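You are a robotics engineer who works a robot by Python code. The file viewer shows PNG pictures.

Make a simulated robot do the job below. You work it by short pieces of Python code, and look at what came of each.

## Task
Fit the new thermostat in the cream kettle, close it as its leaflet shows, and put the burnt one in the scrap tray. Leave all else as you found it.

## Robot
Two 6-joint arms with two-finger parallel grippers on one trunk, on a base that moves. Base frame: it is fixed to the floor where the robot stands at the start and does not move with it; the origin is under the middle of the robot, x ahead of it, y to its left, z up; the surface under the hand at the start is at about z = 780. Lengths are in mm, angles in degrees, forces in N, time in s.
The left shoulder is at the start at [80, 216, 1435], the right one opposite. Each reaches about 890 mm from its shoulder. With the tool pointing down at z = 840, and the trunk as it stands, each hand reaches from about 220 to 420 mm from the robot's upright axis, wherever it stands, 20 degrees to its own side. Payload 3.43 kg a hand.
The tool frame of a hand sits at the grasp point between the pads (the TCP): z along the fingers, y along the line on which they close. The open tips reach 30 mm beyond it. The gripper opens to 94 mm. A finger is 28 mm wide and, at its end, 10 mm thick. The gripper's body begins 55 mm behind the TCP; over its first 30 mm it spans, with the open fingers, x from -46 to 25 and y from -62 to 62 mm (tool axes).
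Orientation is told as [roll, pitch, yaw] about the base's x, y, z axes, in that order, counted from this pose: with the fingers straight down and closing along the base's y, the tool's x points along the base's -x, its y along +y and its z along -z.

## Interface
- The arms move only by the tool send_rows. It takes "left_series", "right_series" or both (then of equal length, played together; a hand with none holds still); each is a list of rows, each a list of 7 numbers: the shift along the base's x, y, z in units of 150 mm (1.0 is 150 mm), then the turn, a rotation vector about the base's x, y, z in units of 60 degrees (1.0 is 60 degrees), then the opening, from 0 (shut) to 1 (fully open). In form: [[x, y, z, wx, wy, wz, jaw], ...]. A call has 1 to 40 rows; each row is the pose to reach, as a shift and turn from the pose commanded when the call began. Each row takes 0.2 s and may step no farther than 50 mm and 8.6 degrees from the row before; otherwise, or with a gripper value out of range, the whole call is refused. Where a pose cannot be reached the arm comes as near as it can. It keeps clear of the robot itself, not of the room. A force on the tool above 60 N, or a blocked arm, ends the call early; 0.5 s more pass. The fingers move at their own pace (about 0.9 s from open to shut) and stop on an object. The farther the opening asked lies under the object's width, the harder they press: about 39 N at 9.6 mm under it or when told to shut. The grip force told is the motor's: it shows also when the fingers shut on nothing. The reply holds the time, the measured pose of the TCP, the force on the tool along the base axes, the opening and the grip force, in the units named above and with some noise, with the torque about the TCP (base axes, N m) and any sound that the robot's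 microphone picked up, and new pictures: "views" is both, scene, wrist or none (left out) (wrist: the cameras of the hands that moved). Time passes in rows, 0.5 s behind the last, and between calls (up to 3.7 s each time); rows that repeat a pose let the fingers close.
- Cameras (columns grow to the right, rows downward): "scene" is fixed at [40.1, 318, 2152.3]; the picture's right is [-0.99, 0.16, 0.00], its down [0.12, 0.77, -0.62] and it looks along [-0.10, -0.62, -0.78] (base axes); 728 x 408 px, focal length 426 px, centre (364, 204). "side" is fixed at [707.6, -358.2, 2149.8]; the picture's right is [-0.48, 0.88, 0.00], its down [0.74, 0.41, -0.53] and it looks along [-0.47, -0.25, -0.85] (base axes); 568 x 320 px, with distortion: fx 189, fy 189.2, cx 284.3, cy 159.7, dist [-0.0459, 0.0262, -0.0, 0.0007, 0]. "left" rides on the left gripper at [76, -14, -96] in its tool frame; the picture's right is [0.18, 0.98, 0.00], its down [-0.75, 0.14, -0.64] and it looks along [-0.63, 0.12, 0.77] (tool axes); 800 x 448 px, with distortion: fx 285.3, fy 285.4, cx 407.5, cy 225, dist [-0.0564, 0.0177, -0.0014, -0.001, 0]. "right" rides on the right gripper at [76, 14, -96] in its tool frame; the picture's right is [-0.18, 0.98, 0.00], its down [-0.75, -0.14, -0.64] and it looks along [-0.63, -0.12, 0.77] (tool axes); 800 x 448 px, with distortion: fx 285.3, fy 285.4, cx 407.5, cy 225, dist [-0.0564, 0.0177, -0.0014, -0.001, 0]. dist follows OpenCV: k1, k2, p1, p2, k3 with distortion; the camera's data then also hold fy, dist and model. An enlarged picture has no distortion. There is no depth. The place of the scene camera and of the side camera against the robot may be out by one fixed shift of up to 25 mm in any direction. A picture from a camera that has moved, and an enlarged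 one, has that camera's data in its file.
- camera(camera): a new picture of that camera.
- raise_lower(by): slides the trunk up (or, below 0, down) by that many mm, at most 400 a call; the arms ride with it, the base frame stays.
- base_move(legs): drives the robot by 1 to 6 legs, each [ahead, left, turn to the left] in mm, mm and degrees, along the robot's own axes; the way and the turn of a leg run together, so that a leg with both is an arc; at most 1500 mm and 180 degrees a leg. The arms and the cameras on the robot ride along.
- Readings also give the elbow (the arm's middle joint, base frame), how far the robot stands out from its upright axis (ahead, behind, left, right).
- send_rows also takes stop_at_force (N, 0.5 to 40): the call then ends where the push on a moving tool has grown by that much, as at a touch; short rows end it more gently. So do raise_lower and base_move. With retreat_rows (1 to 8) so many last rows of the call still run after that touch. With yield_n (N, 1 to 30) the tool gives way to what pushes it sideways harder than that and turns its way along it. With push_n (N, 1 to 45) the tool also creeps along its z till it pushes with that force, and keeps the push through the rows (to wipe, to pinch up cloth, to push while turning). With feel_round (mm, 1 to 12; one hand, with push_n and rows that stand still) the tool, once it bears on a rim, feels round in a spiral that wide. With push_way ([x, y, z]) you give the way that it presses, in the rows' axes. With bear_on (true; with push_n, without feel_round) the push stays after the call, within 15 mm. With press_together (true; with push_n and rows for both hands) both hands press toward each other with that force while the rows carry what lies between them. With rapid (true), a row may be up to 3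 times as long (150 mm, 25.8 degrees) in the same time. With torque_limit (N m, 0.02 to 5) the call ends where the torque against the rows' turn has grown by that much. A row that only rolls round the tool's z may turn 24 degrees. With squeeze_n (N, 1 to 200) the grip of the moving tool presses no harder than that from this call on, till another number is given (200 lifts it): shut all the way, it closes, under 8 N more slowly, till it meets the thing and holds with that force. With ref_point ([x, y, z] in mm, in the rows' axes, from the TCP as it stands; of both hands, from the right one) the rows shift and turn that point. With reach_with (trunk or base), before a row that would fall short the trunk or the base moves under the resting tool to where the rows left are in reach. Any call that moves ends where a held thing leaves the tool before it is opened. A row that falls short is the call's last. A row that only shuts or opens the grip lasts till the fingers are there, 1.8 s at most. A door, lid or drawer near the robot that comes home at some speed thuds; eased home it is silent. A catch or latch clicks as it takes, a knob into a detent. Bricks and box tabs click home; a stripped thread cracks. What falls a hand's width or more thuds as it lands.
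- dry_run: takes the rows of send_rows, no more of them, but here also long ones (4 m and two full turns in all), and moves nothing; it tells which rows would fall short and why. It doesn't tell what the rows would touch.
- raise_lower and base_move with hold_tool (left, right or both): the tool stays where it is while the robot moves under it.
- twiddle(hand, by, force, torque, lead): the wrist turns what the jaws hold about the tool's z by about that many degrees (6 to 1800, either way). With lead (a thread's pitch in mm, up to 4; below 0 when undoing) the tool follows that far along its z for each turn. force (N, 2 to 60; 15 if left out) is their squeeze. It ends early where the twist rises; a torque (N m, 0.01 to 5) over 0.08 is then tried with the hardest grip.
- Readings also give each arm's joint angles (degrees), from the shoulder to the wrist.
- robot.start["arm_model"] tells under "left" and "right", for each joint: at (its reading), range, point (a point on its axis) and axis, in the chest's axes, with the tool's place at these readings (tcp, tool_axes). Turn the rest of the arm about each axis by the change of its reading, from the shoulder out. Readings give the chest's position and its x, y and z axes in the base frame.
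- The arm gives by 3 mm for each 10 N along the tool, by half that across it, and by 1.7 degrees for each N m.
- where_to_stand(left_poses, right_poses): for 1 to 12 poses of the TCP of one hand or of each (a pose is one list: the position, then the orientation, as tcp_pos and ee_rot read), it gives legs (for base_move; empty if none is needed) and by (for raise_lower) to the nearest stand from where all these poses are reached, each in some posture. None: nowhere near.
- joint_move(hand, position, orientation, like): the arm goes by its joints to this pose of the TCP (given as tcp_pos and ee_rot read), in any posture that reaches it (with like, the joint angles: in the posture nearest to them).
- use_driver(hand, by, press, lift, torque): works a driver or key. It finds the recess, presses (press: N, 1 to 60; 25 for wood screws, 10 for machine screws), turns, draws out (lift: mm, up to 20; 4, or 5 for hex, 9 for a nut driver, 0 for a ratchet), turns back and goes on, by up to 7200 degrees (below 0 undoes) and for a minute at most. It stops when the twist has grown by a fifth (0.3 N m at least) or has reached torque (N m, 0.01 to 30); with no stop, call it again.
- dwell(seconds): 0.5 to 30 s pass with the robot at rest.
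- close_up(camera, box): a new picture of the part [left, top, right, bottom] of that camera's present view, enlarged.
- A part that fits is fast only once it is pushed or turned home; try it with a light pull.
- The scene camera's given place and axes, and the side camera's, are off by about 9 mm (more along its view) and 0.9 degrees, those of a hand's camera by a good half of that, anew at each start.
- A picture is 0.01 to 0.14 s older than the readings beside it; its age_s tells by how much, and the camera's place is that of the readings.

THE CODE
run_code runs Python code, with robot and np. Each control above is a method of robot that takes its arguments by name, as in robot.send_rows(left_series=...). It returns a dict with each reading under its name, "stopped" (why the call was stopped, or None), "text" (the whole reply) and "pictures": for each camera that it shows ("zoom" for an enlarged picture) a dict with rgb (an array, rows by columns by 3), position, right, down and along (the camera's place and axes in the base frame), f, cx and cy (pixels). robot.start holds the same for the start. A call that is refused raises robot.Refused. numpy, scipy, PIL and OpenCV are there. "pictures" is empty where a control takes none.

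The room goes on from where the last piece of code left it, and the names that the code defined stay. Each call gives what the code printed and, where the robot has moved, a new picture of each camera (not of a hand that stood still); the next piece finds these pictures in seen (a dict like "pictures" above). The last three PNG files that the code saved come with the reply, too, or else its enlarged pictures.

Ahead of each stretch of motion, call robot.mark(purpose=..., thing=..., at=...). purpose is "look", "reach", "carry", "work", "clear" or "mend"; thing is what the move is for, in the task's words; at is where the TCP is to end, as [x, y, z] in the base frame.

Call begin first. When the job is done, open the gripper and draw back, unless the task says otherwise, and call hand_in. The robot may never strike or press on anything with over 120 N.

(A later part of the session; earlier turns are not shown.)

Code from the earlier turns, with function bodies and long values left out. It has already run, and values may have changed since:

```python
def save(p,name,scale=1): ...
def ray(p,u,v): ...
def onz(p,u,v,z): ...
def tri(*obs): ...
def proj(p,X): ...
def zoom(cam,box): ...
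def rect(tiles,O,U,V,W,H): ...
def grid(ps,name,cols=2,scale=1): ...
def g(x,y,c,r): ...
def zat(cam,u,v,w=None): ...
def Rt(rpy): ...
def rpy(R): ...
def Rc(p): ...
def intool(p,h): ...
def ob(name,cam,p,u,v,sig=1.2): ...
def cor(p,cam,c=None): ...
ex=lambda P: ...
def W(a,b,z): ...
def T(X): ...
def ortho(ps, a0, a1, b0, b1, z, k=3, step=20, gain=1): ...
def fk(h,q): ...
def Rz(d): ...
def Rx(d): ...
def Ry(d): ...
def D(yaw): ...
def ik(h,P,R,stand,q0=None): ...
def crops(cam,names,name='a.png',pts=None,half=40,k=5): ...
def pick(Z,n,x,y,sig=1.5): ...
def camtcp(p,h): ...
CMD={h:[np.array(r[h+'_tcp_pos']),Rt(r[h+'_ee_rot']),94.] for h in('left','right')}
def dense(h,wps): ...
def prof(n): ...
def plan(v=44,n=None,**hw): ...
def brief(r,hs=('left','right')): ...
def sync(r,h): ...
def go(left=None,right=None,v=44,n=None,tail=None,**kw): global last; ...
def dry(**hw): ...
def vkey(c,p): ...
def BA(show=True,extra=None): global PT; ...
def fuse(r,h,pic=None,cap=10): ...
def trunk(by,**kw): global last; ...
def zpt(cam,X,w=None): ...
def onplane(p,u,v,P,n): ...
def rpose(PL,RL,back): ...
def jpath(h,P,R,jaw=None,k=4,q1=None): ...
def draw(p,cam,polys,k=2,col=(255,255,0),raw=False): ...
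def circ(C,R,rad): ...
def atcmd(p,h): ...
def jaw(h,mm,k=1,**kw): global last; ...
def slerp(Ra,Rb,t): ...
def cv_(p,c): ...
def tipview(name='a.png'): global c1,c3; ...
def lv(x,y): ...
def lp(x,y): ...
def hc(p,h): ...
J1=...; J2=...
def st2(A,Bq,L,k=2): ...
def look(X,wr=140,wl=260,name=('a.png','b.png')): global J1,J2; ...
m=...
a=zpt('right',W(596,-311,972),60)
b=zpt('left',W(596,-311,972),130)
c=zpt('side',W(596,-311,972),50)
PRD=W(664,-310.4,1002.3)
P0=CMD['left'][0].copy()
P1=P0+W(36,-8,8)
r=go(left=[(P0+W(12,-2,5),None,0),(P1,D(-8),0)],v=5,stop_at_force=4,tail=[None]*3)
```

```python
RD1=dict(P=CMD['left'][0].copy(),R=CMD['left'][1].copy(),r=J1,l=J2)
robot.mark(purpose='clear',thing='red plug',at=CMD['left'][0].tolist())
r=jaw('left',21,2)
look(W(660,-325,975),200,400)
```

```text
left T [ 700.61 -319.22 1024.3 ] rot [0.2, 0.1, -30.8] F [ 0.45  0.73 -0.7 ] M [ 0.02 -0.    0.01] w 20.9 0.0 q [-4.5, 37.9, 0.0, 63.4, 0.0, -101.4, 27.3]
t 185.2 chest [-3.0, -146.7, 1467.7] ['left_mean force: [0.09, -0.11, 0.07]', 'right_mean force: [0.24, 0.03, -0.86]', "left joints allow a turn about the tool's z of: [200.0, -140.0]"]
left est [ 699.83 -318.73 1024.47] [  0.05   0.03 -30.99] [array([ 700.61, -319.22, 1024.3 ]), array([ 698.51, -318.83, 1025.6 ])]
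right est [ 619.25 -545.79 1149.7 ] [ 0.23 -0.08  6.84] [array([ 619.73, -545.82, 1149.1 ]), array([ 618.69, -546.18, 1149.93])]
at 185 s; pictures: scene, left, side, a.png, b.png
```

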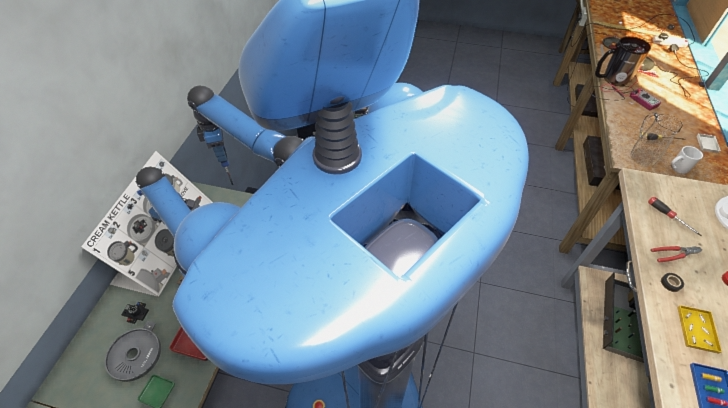

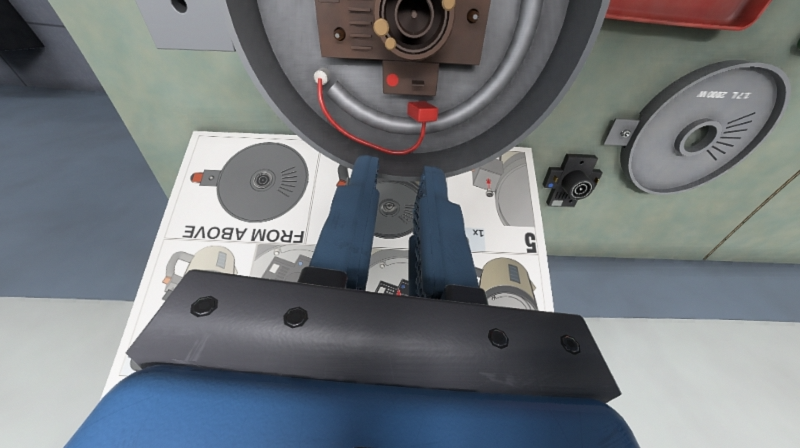

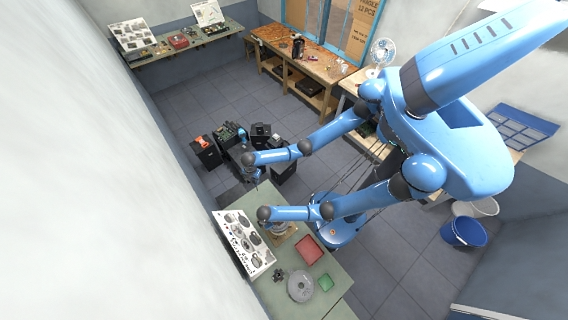

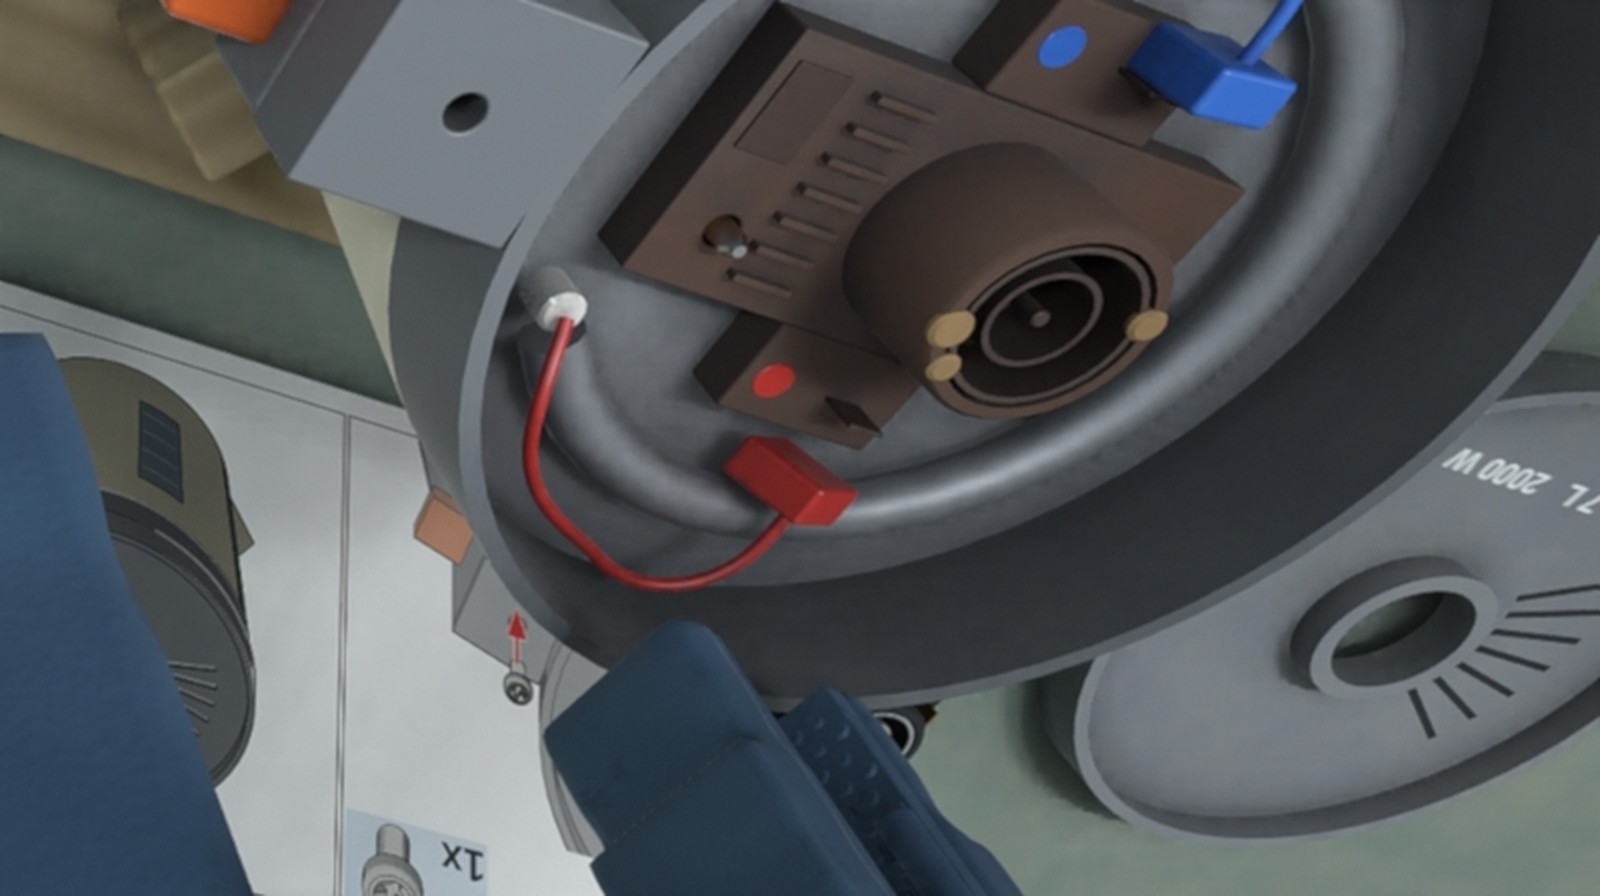

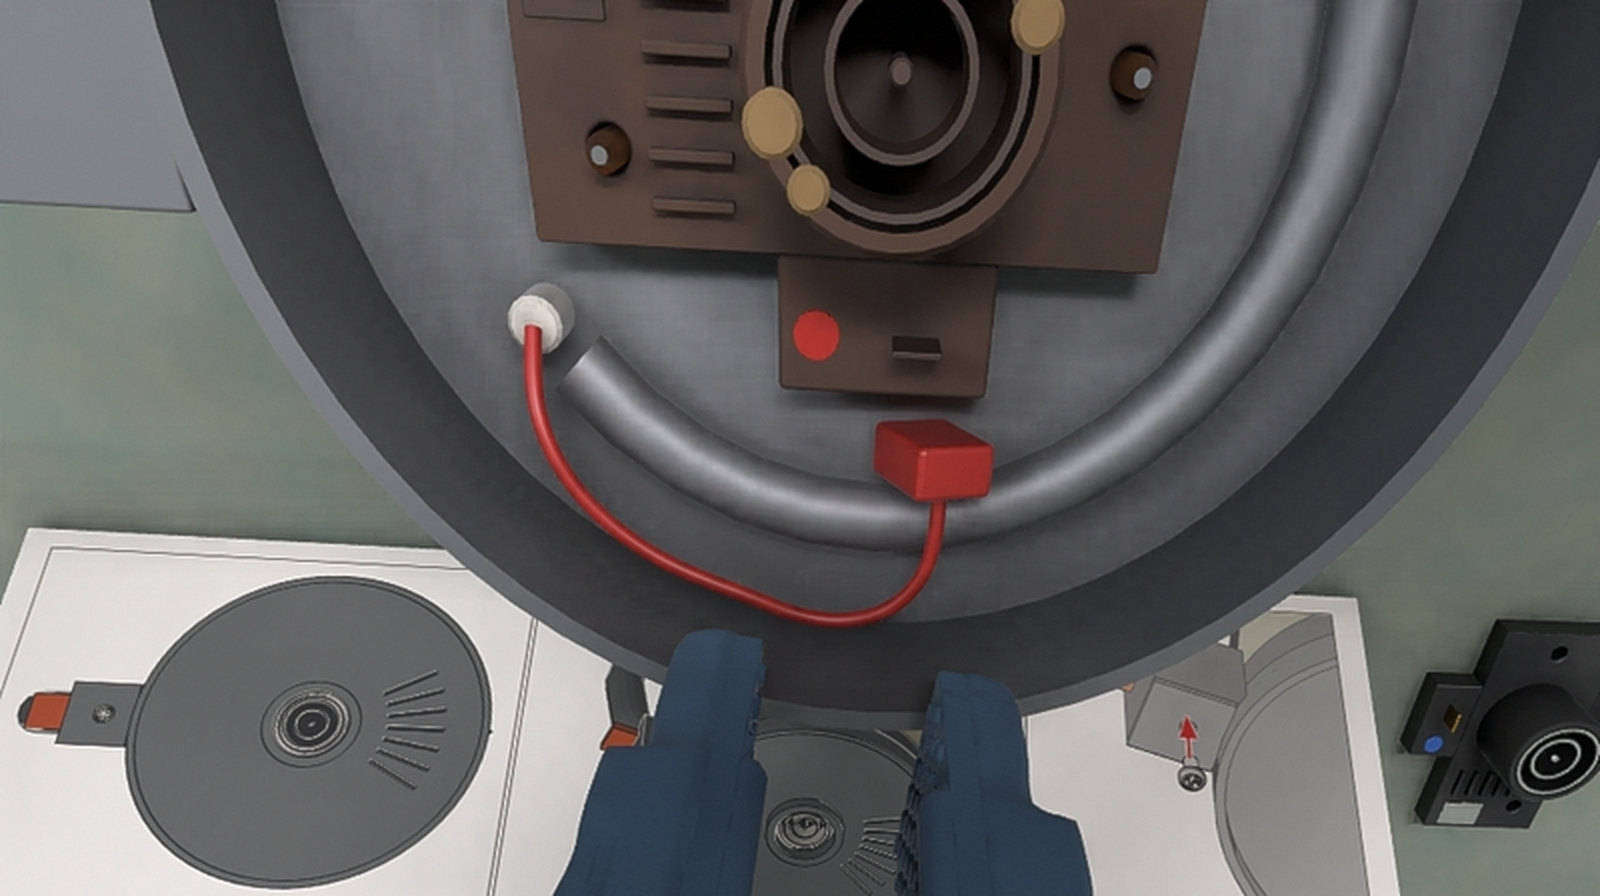

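```python
m=st2(J1,J2,(('top -a-b',(826,487),(921,451)),('top +a-b',(805,519),(919,499)),('top -a+b',(856,493),(990,449)),('top +a+b',(836,524),(987,494)),('bot -a-b',(749,436),(877,422)),('bot +a-b',(725,467),(875,468)),('bot -a+b',(783,441),(940,420)),('rd',(772,381),(816,335)),('p2',(739,252),(599,155)),('tabtop',(858,427),(893,357))))
a=zpt('right',W(665,-311,972),80);b=zpt('left',W(665,-311,972),130)
grid([a,b],'a.png')
```

```text
top -a-b [ 667.38 -308.96  970.88] [0.9, 0.9]
top +a-b [ 673.12 -308.81  972.13] [1.0, 1.0]
top -a+b [ 668.35 -299.45  966.56] [0.5, 0.5]
top +a+b [ 673.9  -299.31  967.84] [0.6, 0.6]
bot -a-b [ 668.55 -314.82  957.41] [0.3, 0.3]
bot +a-b [ 674.69 -314.78  957.96] [0.4, 0.4]
bot -a+b [ 668.94 -305.72  953.91] [0.2, 0.2]
rd [ 656.58 -323.4   962.72] [0.3, 0.3]
p2 [ 637.71 -348.38  968.28] [0.3, 0.3]
tabtop [ 656.06 -313.34  971.8 ] [0.8, 0.8]
at 185 s; pictures: a.png
```

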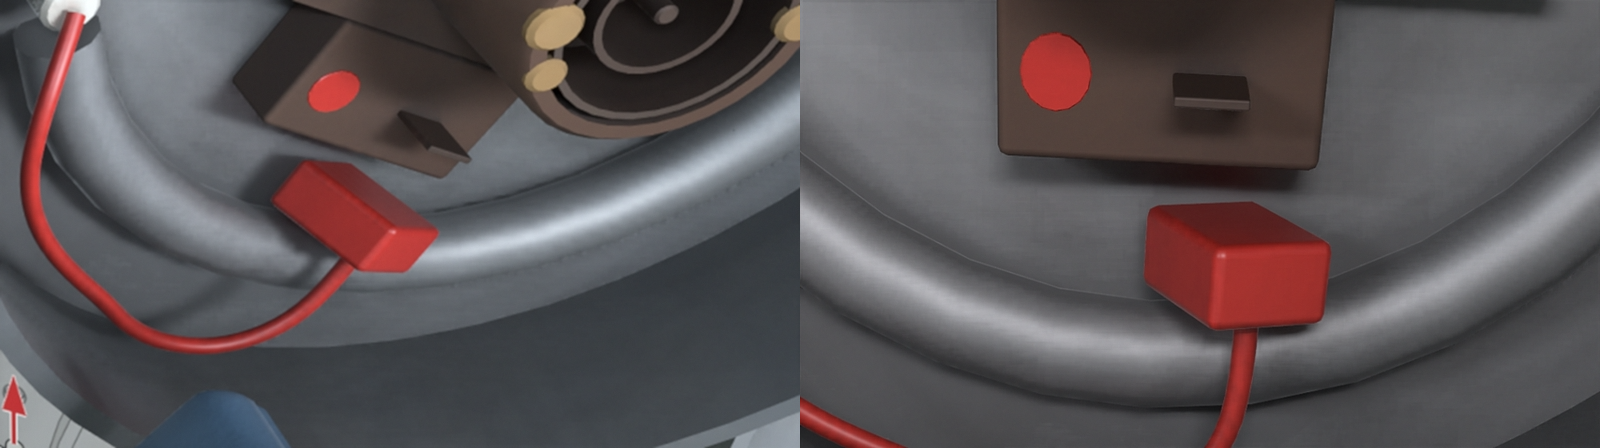

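```python
PB2=W(587.5,-309,1000.4)
robot.mark(purpose='mend',thing='blue plug',at=PB2.tolist())
r=go(left=[(W(640,-312,1029),D(-2),21),(W(594,-309,1026),D(3),21),(W(587.5,-309,1014),D(3),21),(PB2,D(3),21)],v=22,tail=[21,0,0],squeeze_n=30)
look(W(595,-315,970))
```

```text
left T [ 587.98 -309.53 1001.6 ] rot [-0.1, 0.2, -20.4] F [-0.3  0.2  0.3] M [ 0.    0.04 -0.02] w 11.3 25.9 q [-11.3, 20.8, 0.0, 87.5, 0.2, -108.3, 44.8]
t 188.4 chest [-3.0, -146.8, 1467.7] ['left_mean force: [-0.24, 0.16, 0.07]', 'right_mean force: [-0.05, -0.05, -1.14]', "left joints allow a turn about the tool's z of: [210.0, -120.0]"]
left est [ 587.44 -309.06 1000.54] [ -0.02   0.02 -20.14] [array([ 587.98, -309.53, 1001.6 ]), array([ 586.5 , -309.12, 1000.7 ])]
right est [ 619.25 -545.81 1149.68] [ 0.23 -0.08  6.84] [array([ 619.73, -545.82, 1149.1 ]), array([ 618.69, -546.18, 1149.93])]
at 188 s; pictures: scene, left, side, a.png, b.png
```

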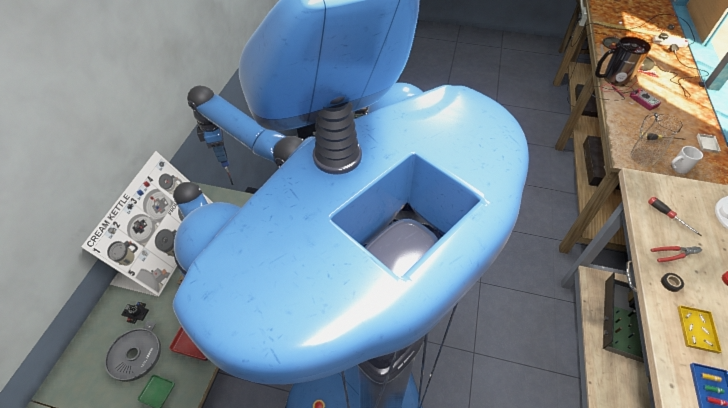

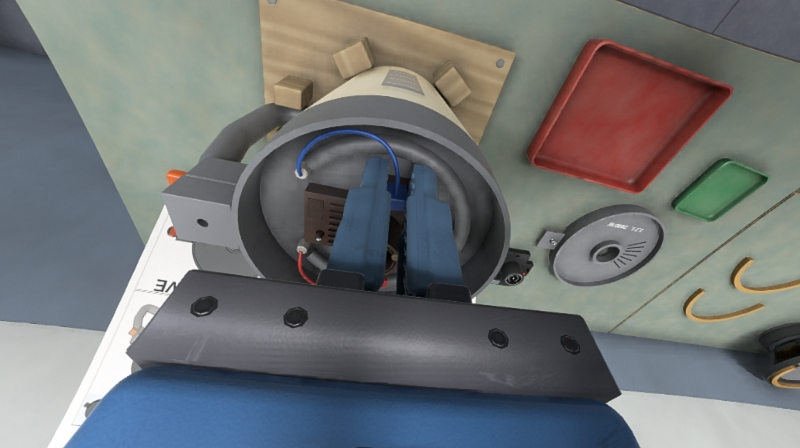

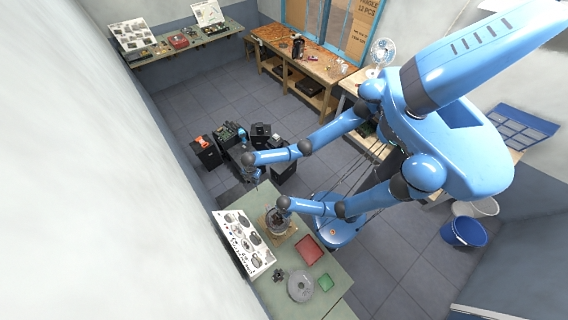

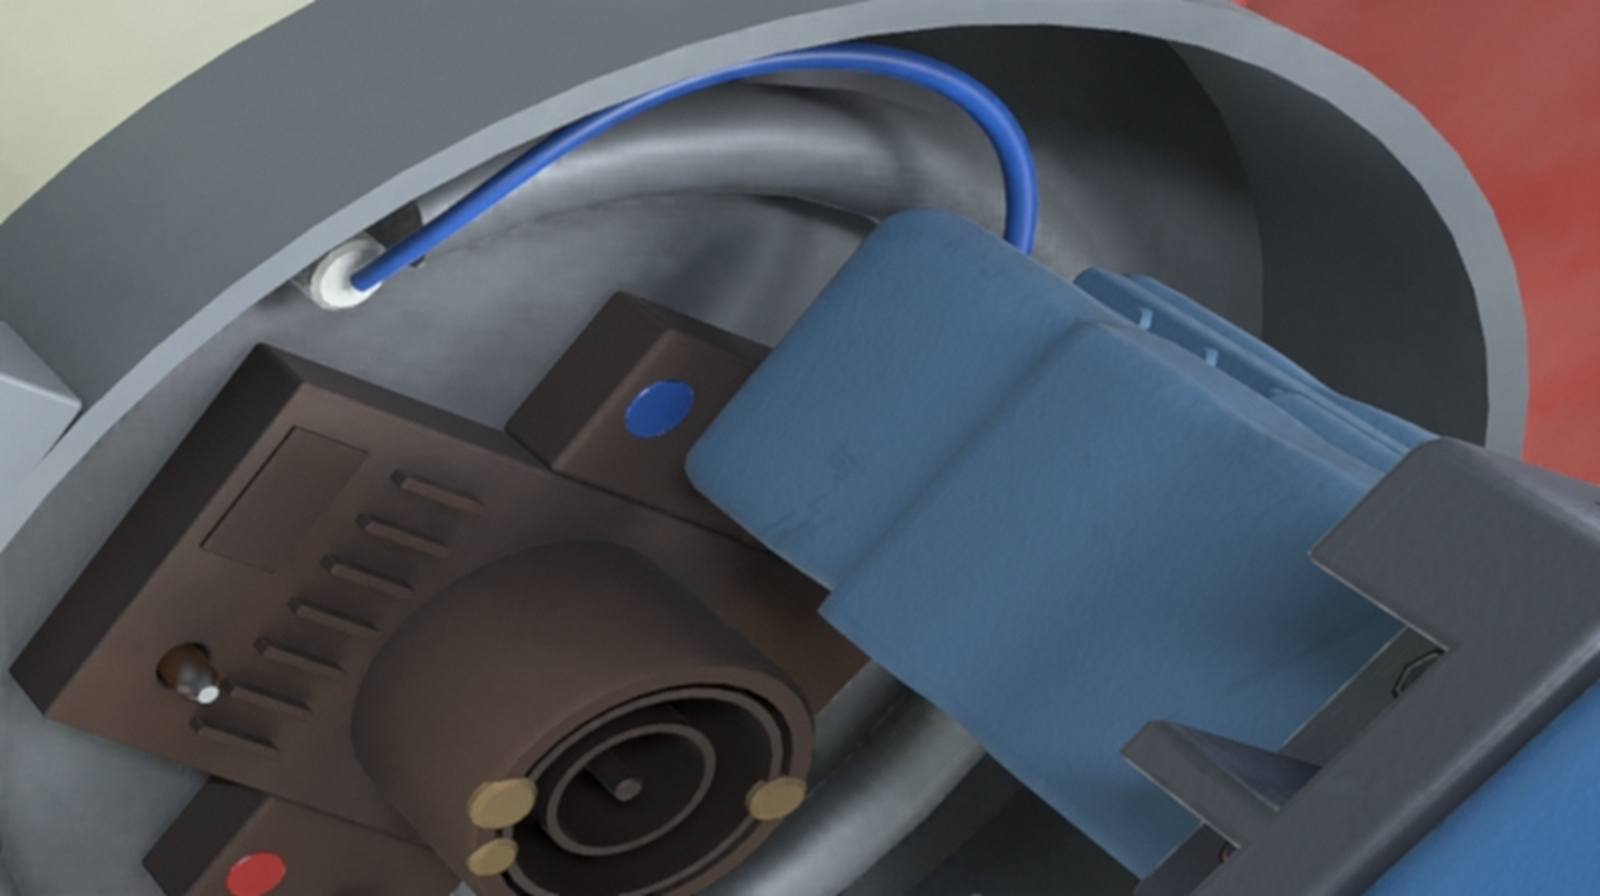

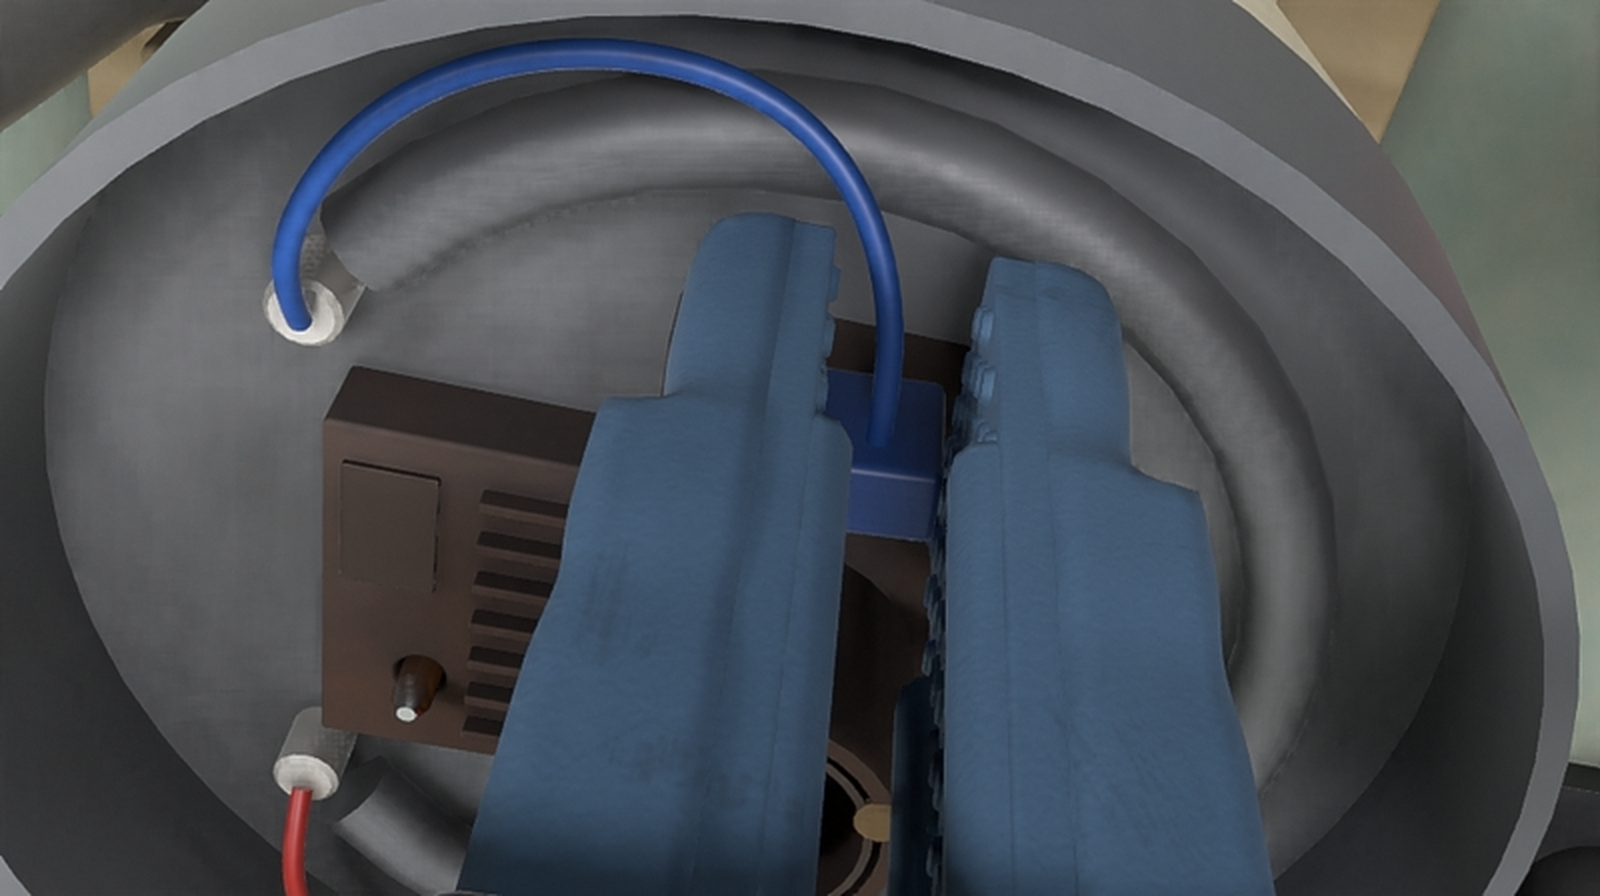

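```python
P0=CMD['left'][0].copy();PK=W(577.3,-309.5,991.8)
r=go(left=[(P0+W(-2,0,2.5),None,0),(PK+[0,0,10],D(2),0),(PK,D(2),0)],v=6,tail=[0,27,27])
look(W(590,-315,965))
```

```text
left T [ 577.11 -309.27  992.  ] rot [-0.2, 0.0, -21.0] F [-0.45 -0.73  1.6 ] M [ 0.01  0.03 -0.01] w 27.1 0.0 q [-12.1, 19.2, 0.0, 88.2, 0.2, -107.4, 44.8]
t 190.7 chest [-3.3, -146.7, 1467.7] ['left_mean force: [-0.23, -0.65, 0.6]', 'right_mean force: [-0.07, -0.28, -0.81]', "left joints allow a turn about the tool's z of: [210.0, -120.0]"]
left est [ 577.17 -309.4   991.84] [ -0.02   0.01 -21.07] [array([ 577.11, -309.27,  992.  ]), array([ 576.16, -308.68,  992.02])]
right est [ 619.22 -545.83 1149.67] [ 0.23 -0.08  6.84] [array([ 619.55, -545.9 , 1149.1 ]), array([ 618.39, -546.19, 1149.94])]
at 191 s; pictures: scene, left, side, a.png, b.png
```

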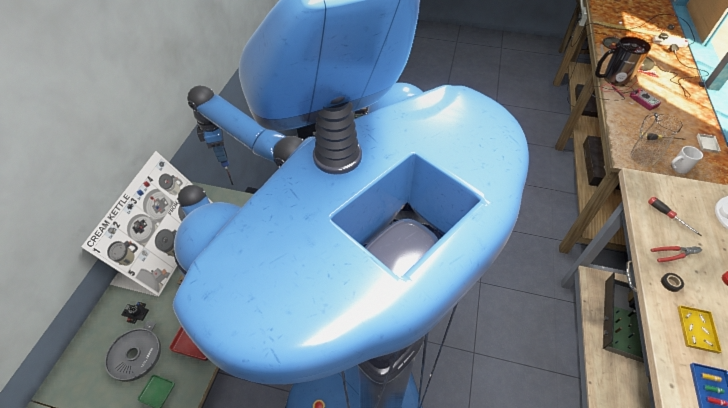

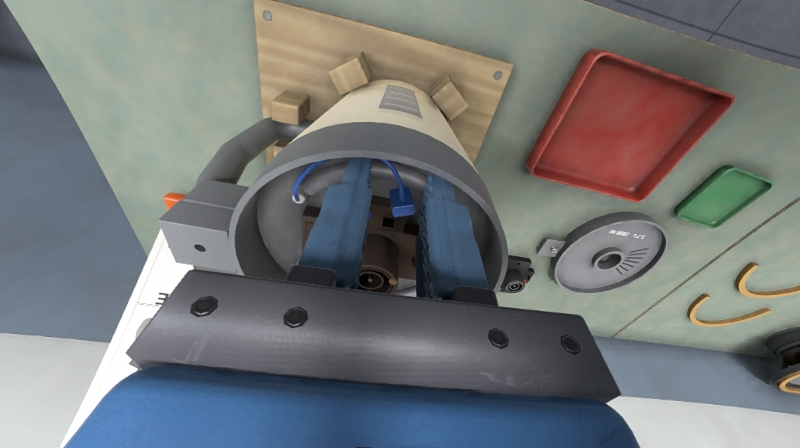

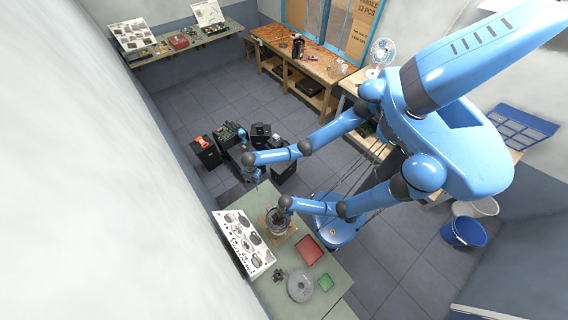

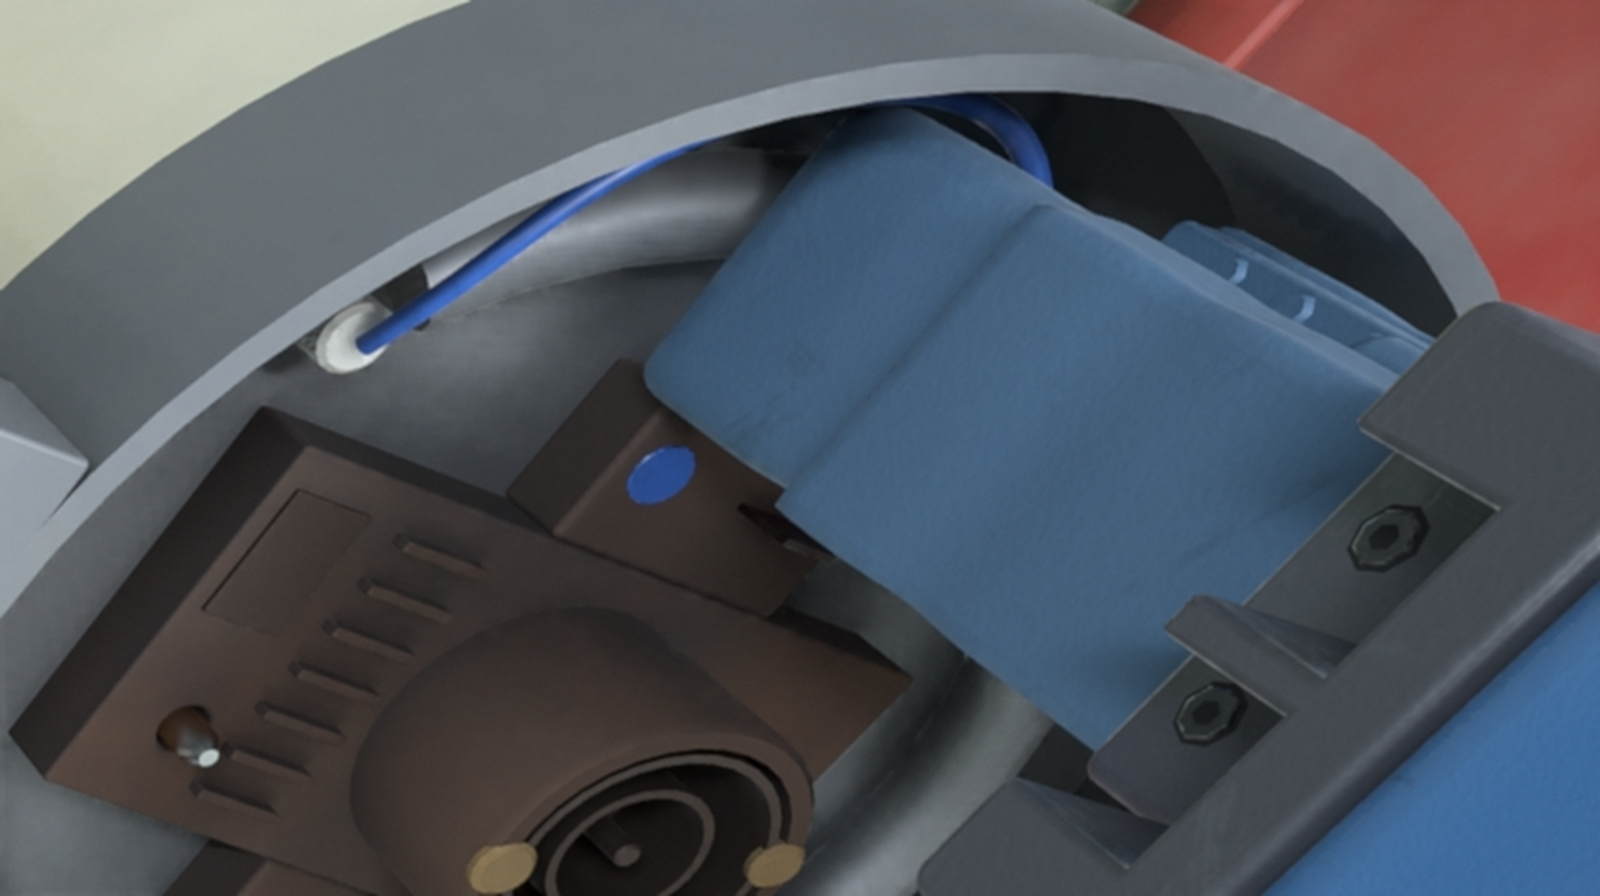

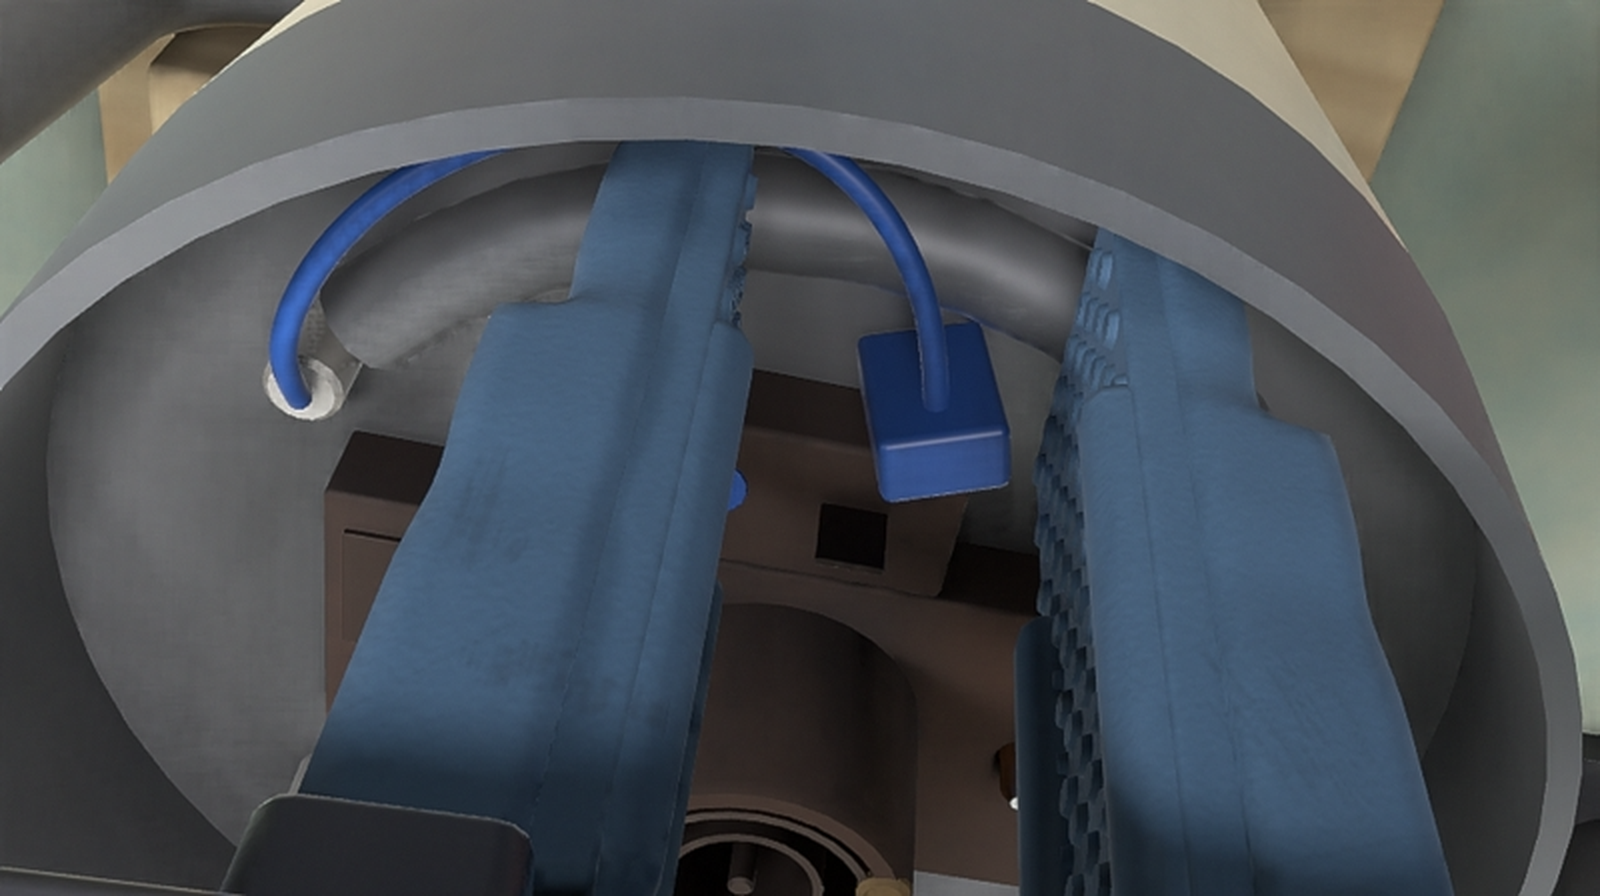

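```python
P0=CMD['left'][0].copy()
wl=[(P0+W(0,1,18),None,27),(P0+W(4,0,32),D(-3),28),(W(610,-313,1034),D(-50),38),(W(627.3,-315,1028),D(-90),42)]
dry(left=wl,v=40)
robot.mark(purpose='reach',thing='burnt thermostat',at=W(627.3,-315,1005).tolist())
r=go(left=wl[:1],v=10)
r=go(left=wl[1:],v=44)
look(W(627,-315,965),170,400)
```

```text
17 rows every row is in reach
left T [ 575.93 -308.8  1010.8 ] rot [-0.3, 0.0, -21.0] F [-0.06  0.41  0.6 ] M [ 0.03 -0.01  0.03] w 27.2 0.1 q [-12.1, 19.6, 0.0, 91.1, 0.2, -110.5, 44.8]
t 191.8 chest [-3.0, -146.7, 1467.7] ["left joints allow a turn about the tool's z of: [210.0, -120.0]"]
left T [ 627.34 -313.62 1027.  ] rot [-0.1, 0.0, -113.3] F [ 0.01 -0.54  0.1 ] M [-0.02 -0.01  0.  ] w 41.0 0.1 q [-8.8, 27.1, 0.0, 82.4, 0.0, -109.4, -50.7]
t 195.1 chest [-3.0, -146.9, 1467.7] ["left joints allow a turn about the tool's z of: [120.0, -220.0]"]
left est [ 627.14 -314.8  1027.79] [  -0.01    0.01 -113.12] [array([ 627.34, -313.62, 1027.  ]), array([ 625.69, -314.21, 1026.8 ])]
right est [ 619.23 -545.85 1149.65] [ 0.23 -0.08  6.84] [array([ 619.87, -545.87, 1149.  ]), array([ 618.72, -546.26, 1149.83])]
at 195 s; pictures: scene, left, side, a.png, b.png
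```

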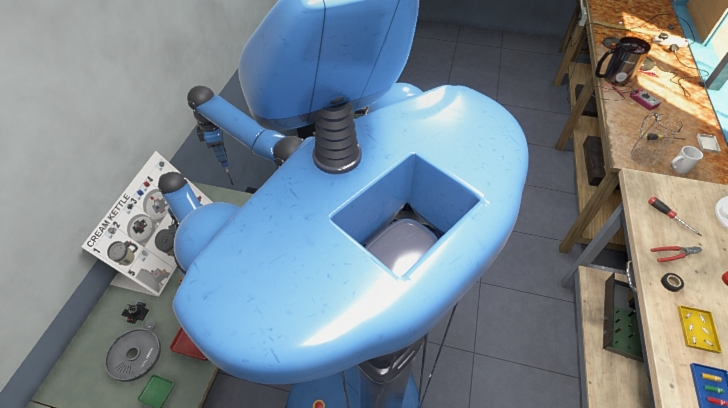

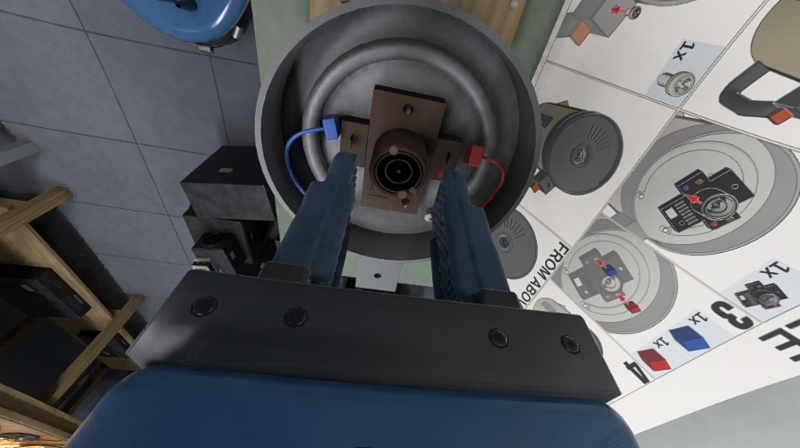

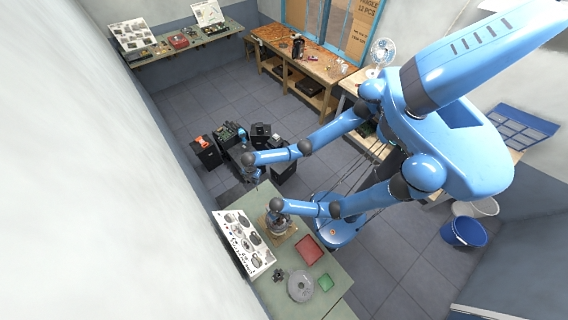

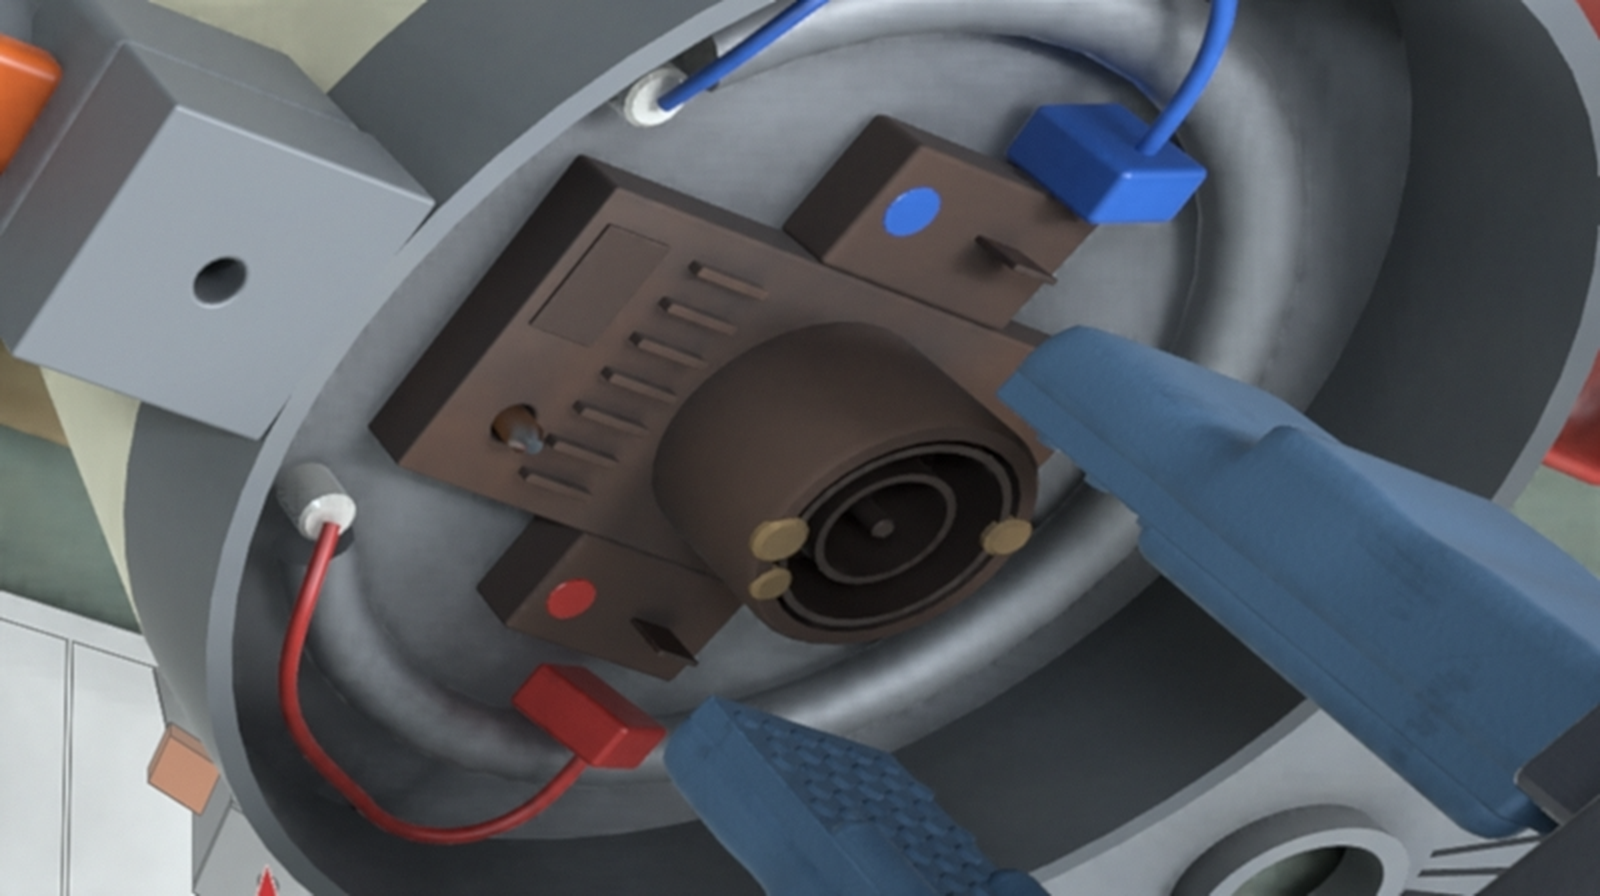

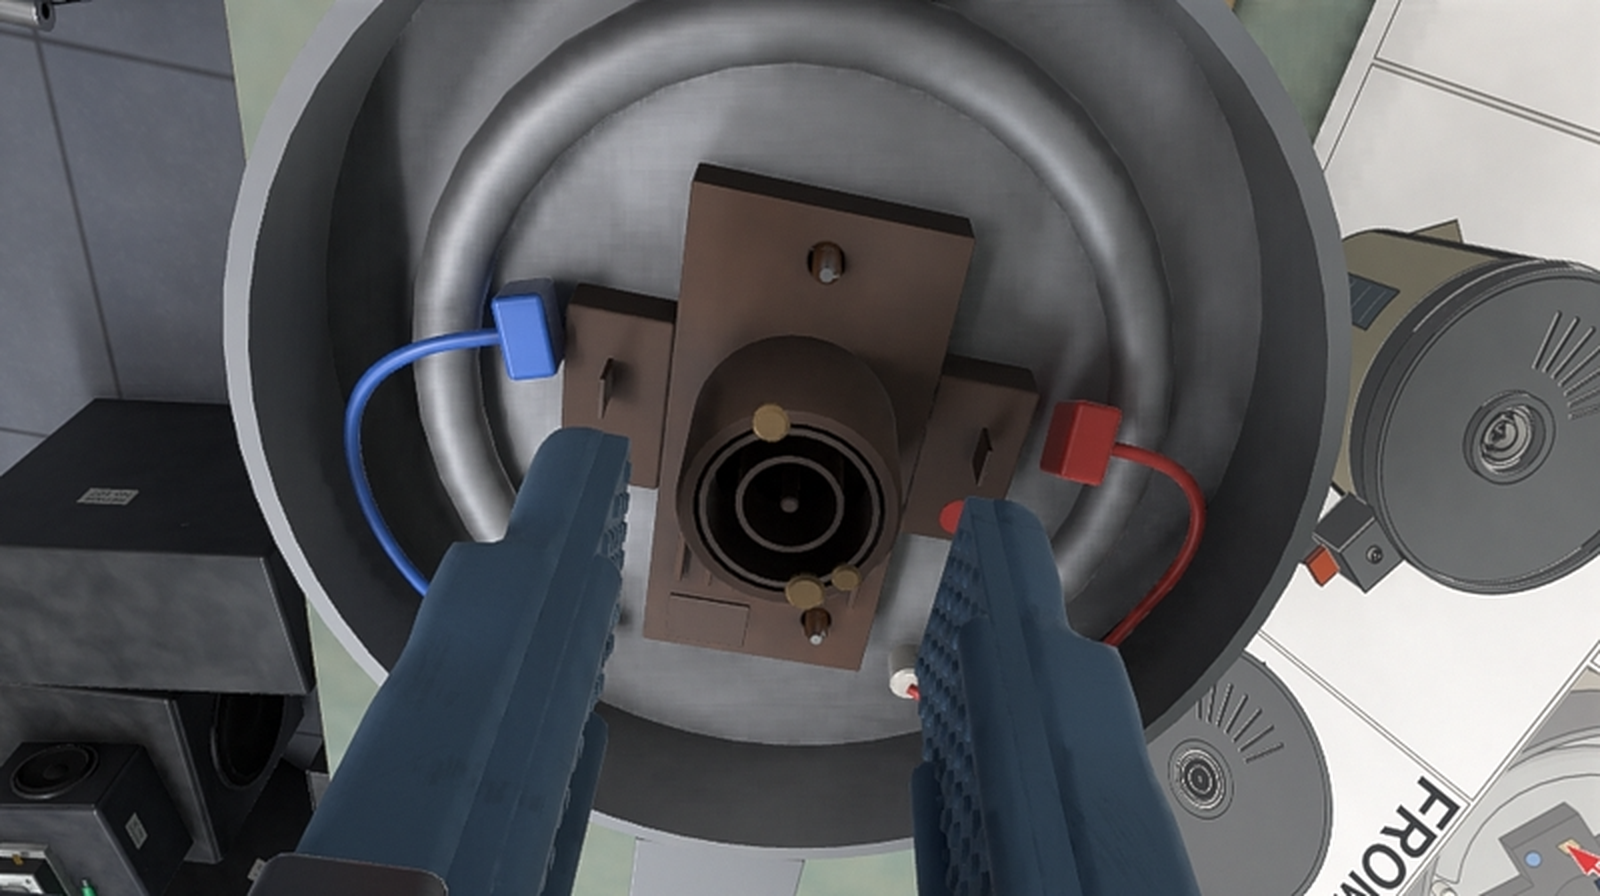

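```python
m=st2(J1,J2,(('opin',(883,528),(789,505)),('p2',(534,446),(815,638)),('ctop',(614,188),(644,637)),('c3',(399,464),(860,670)),('btab',(1021,268),(602,418)),('btab2',(1055,281),(604,378)),('rtab',(696,662),(986,451)),
  ('B-a-b',(1125,175),(508,377)),('B+a-b',(1091,222),(557,373)),('B-a+b',(1204,173),(494,298)),('B+a+b',(1169,219),(540,294))))
print('p1',T(onz(J2,827/2,275/2,m['p2'][2])))
hubm=T(onz(J2,789/2,505/2,985.2));print(hubm)
PH=W(hubm[0],hubm[1],1005.5)
assert np.linalg.norm(hubm[:2]-[627.3,-315])<2
r=go(left=[(PH,D(-89.7),41)],v=14,tail=[41,0,0],squeeze_n=200)
look(W(627,-315,965),170,400);TH0=dict(P=CMD['left'][0].copy(),R=CMD['left'][1].copy(),r=J1,l=J2)
assert 29<r['left_width']<34
robot.mark(purpose='work',thing='burnt thermostat',at=(PH+[0,0,22]).tolist())
r=go(left=[(CMD['left'][0]+[0,0,22],None,0)],v=4.5,stop_at_force=22)
look(W(627,-315,965),170,400);grid([TH0['r'],TH0['l']],'c.png')
```

```text
opin [ 626.87 -313.95  984.46] [0.3, 0.3]
p2 [ 636.69 -347.82  968.22] [0.3, 0.3]
ctop [ 607.06 -357.77  962.26] [0.3, 0.3]
c3 [ 646.63 -357.51  962.41] [0.5, 0.5]
btab [ 597.96 -312.44  970.91] [0.6, 0.6]
btab2 [ 597.93 -306.58  970.18] [0.4, 0.4]
rtab [ 655.53 -307.17  970.35] [0.2, 0.2]
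B-a-b [ 584.66 -309.28  969.88] [0.0, 0.0]
B+a-b [ 590.99 -307.61  969.08] [0.4, 0.4]
B-a+b [ 581.99 -298.9   967.8 ] [0.2, 0.2]
B+a+b [ 587.97 -297.34  967.11] [0.4, 0.4]
p1 [ 627.36 -286.9   968.22]
[ 627.07 -313.6   985.2 ]
left T [ 626.96 -314.   1005.5 ] rot [0.0, -0.1, -113.0] F [ 1.4  -1.25  0.1 ] M [-0.03 -0.    0.04] w 30.5 38.9 q [-8.8, 26.2, 0.0, 79.9, 0.0, -106.1, -50.5]
t 196.9 chest [-2.6, -147.1, 1467.7] ['left_mean force: [0.9, -0.39, -0.05]', 'right_mean force: [-0.01, 0.03, -0.69]', "left joints allow a turn about the tool's z of: [120.0, -220.0]"]
left est [ 626.94 -313.57 1005.62] [  -0.     -0.01 -112.83] [array([ 626.96, -314.  , 1005.5 ]), array([ 625.79, -312.98, 1006.66])]
right est [ 619.26 -545.87 1149.62] [ 0.23 -0.08  6.84] [array([ 620.17, -546.07, 1148.9 ]), array([ 619.05, -546.31, 1149.71])]
left T [ 628.18 -313.8  1027.  ] rot [0.0, 0.0, -113.0] F [ 0.39  0.6  -6.4 ] M [0.03 0.02 0.  ] w 30.5 39.3 q [-8.7, 27.0, 0.0, 82.6, 0.0, -109.7, -50.6]
t 198.7 chest [-1.5, -147.6, 1468.2] ["left joints allow a turn about the tool's z of: [120.0, -220.0]"]
left est [ 627.08 -313.55 1027.51] [  -0.      0.   -112.86] [array([ 628.18, -313.8 , 1027.  ]), array([ 627.23, -313.11, 1027.07])]
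right est [ 619.26 -545.84 1149.57] [ 0.24 -0.08  6.83] [array([ 619.8 , -545.46, 1148.5 ]), array([ 618.81, -545.22, 1149.15])]
at 199 s; pictures: scene, left, side, a.png, b.png, c.png
```

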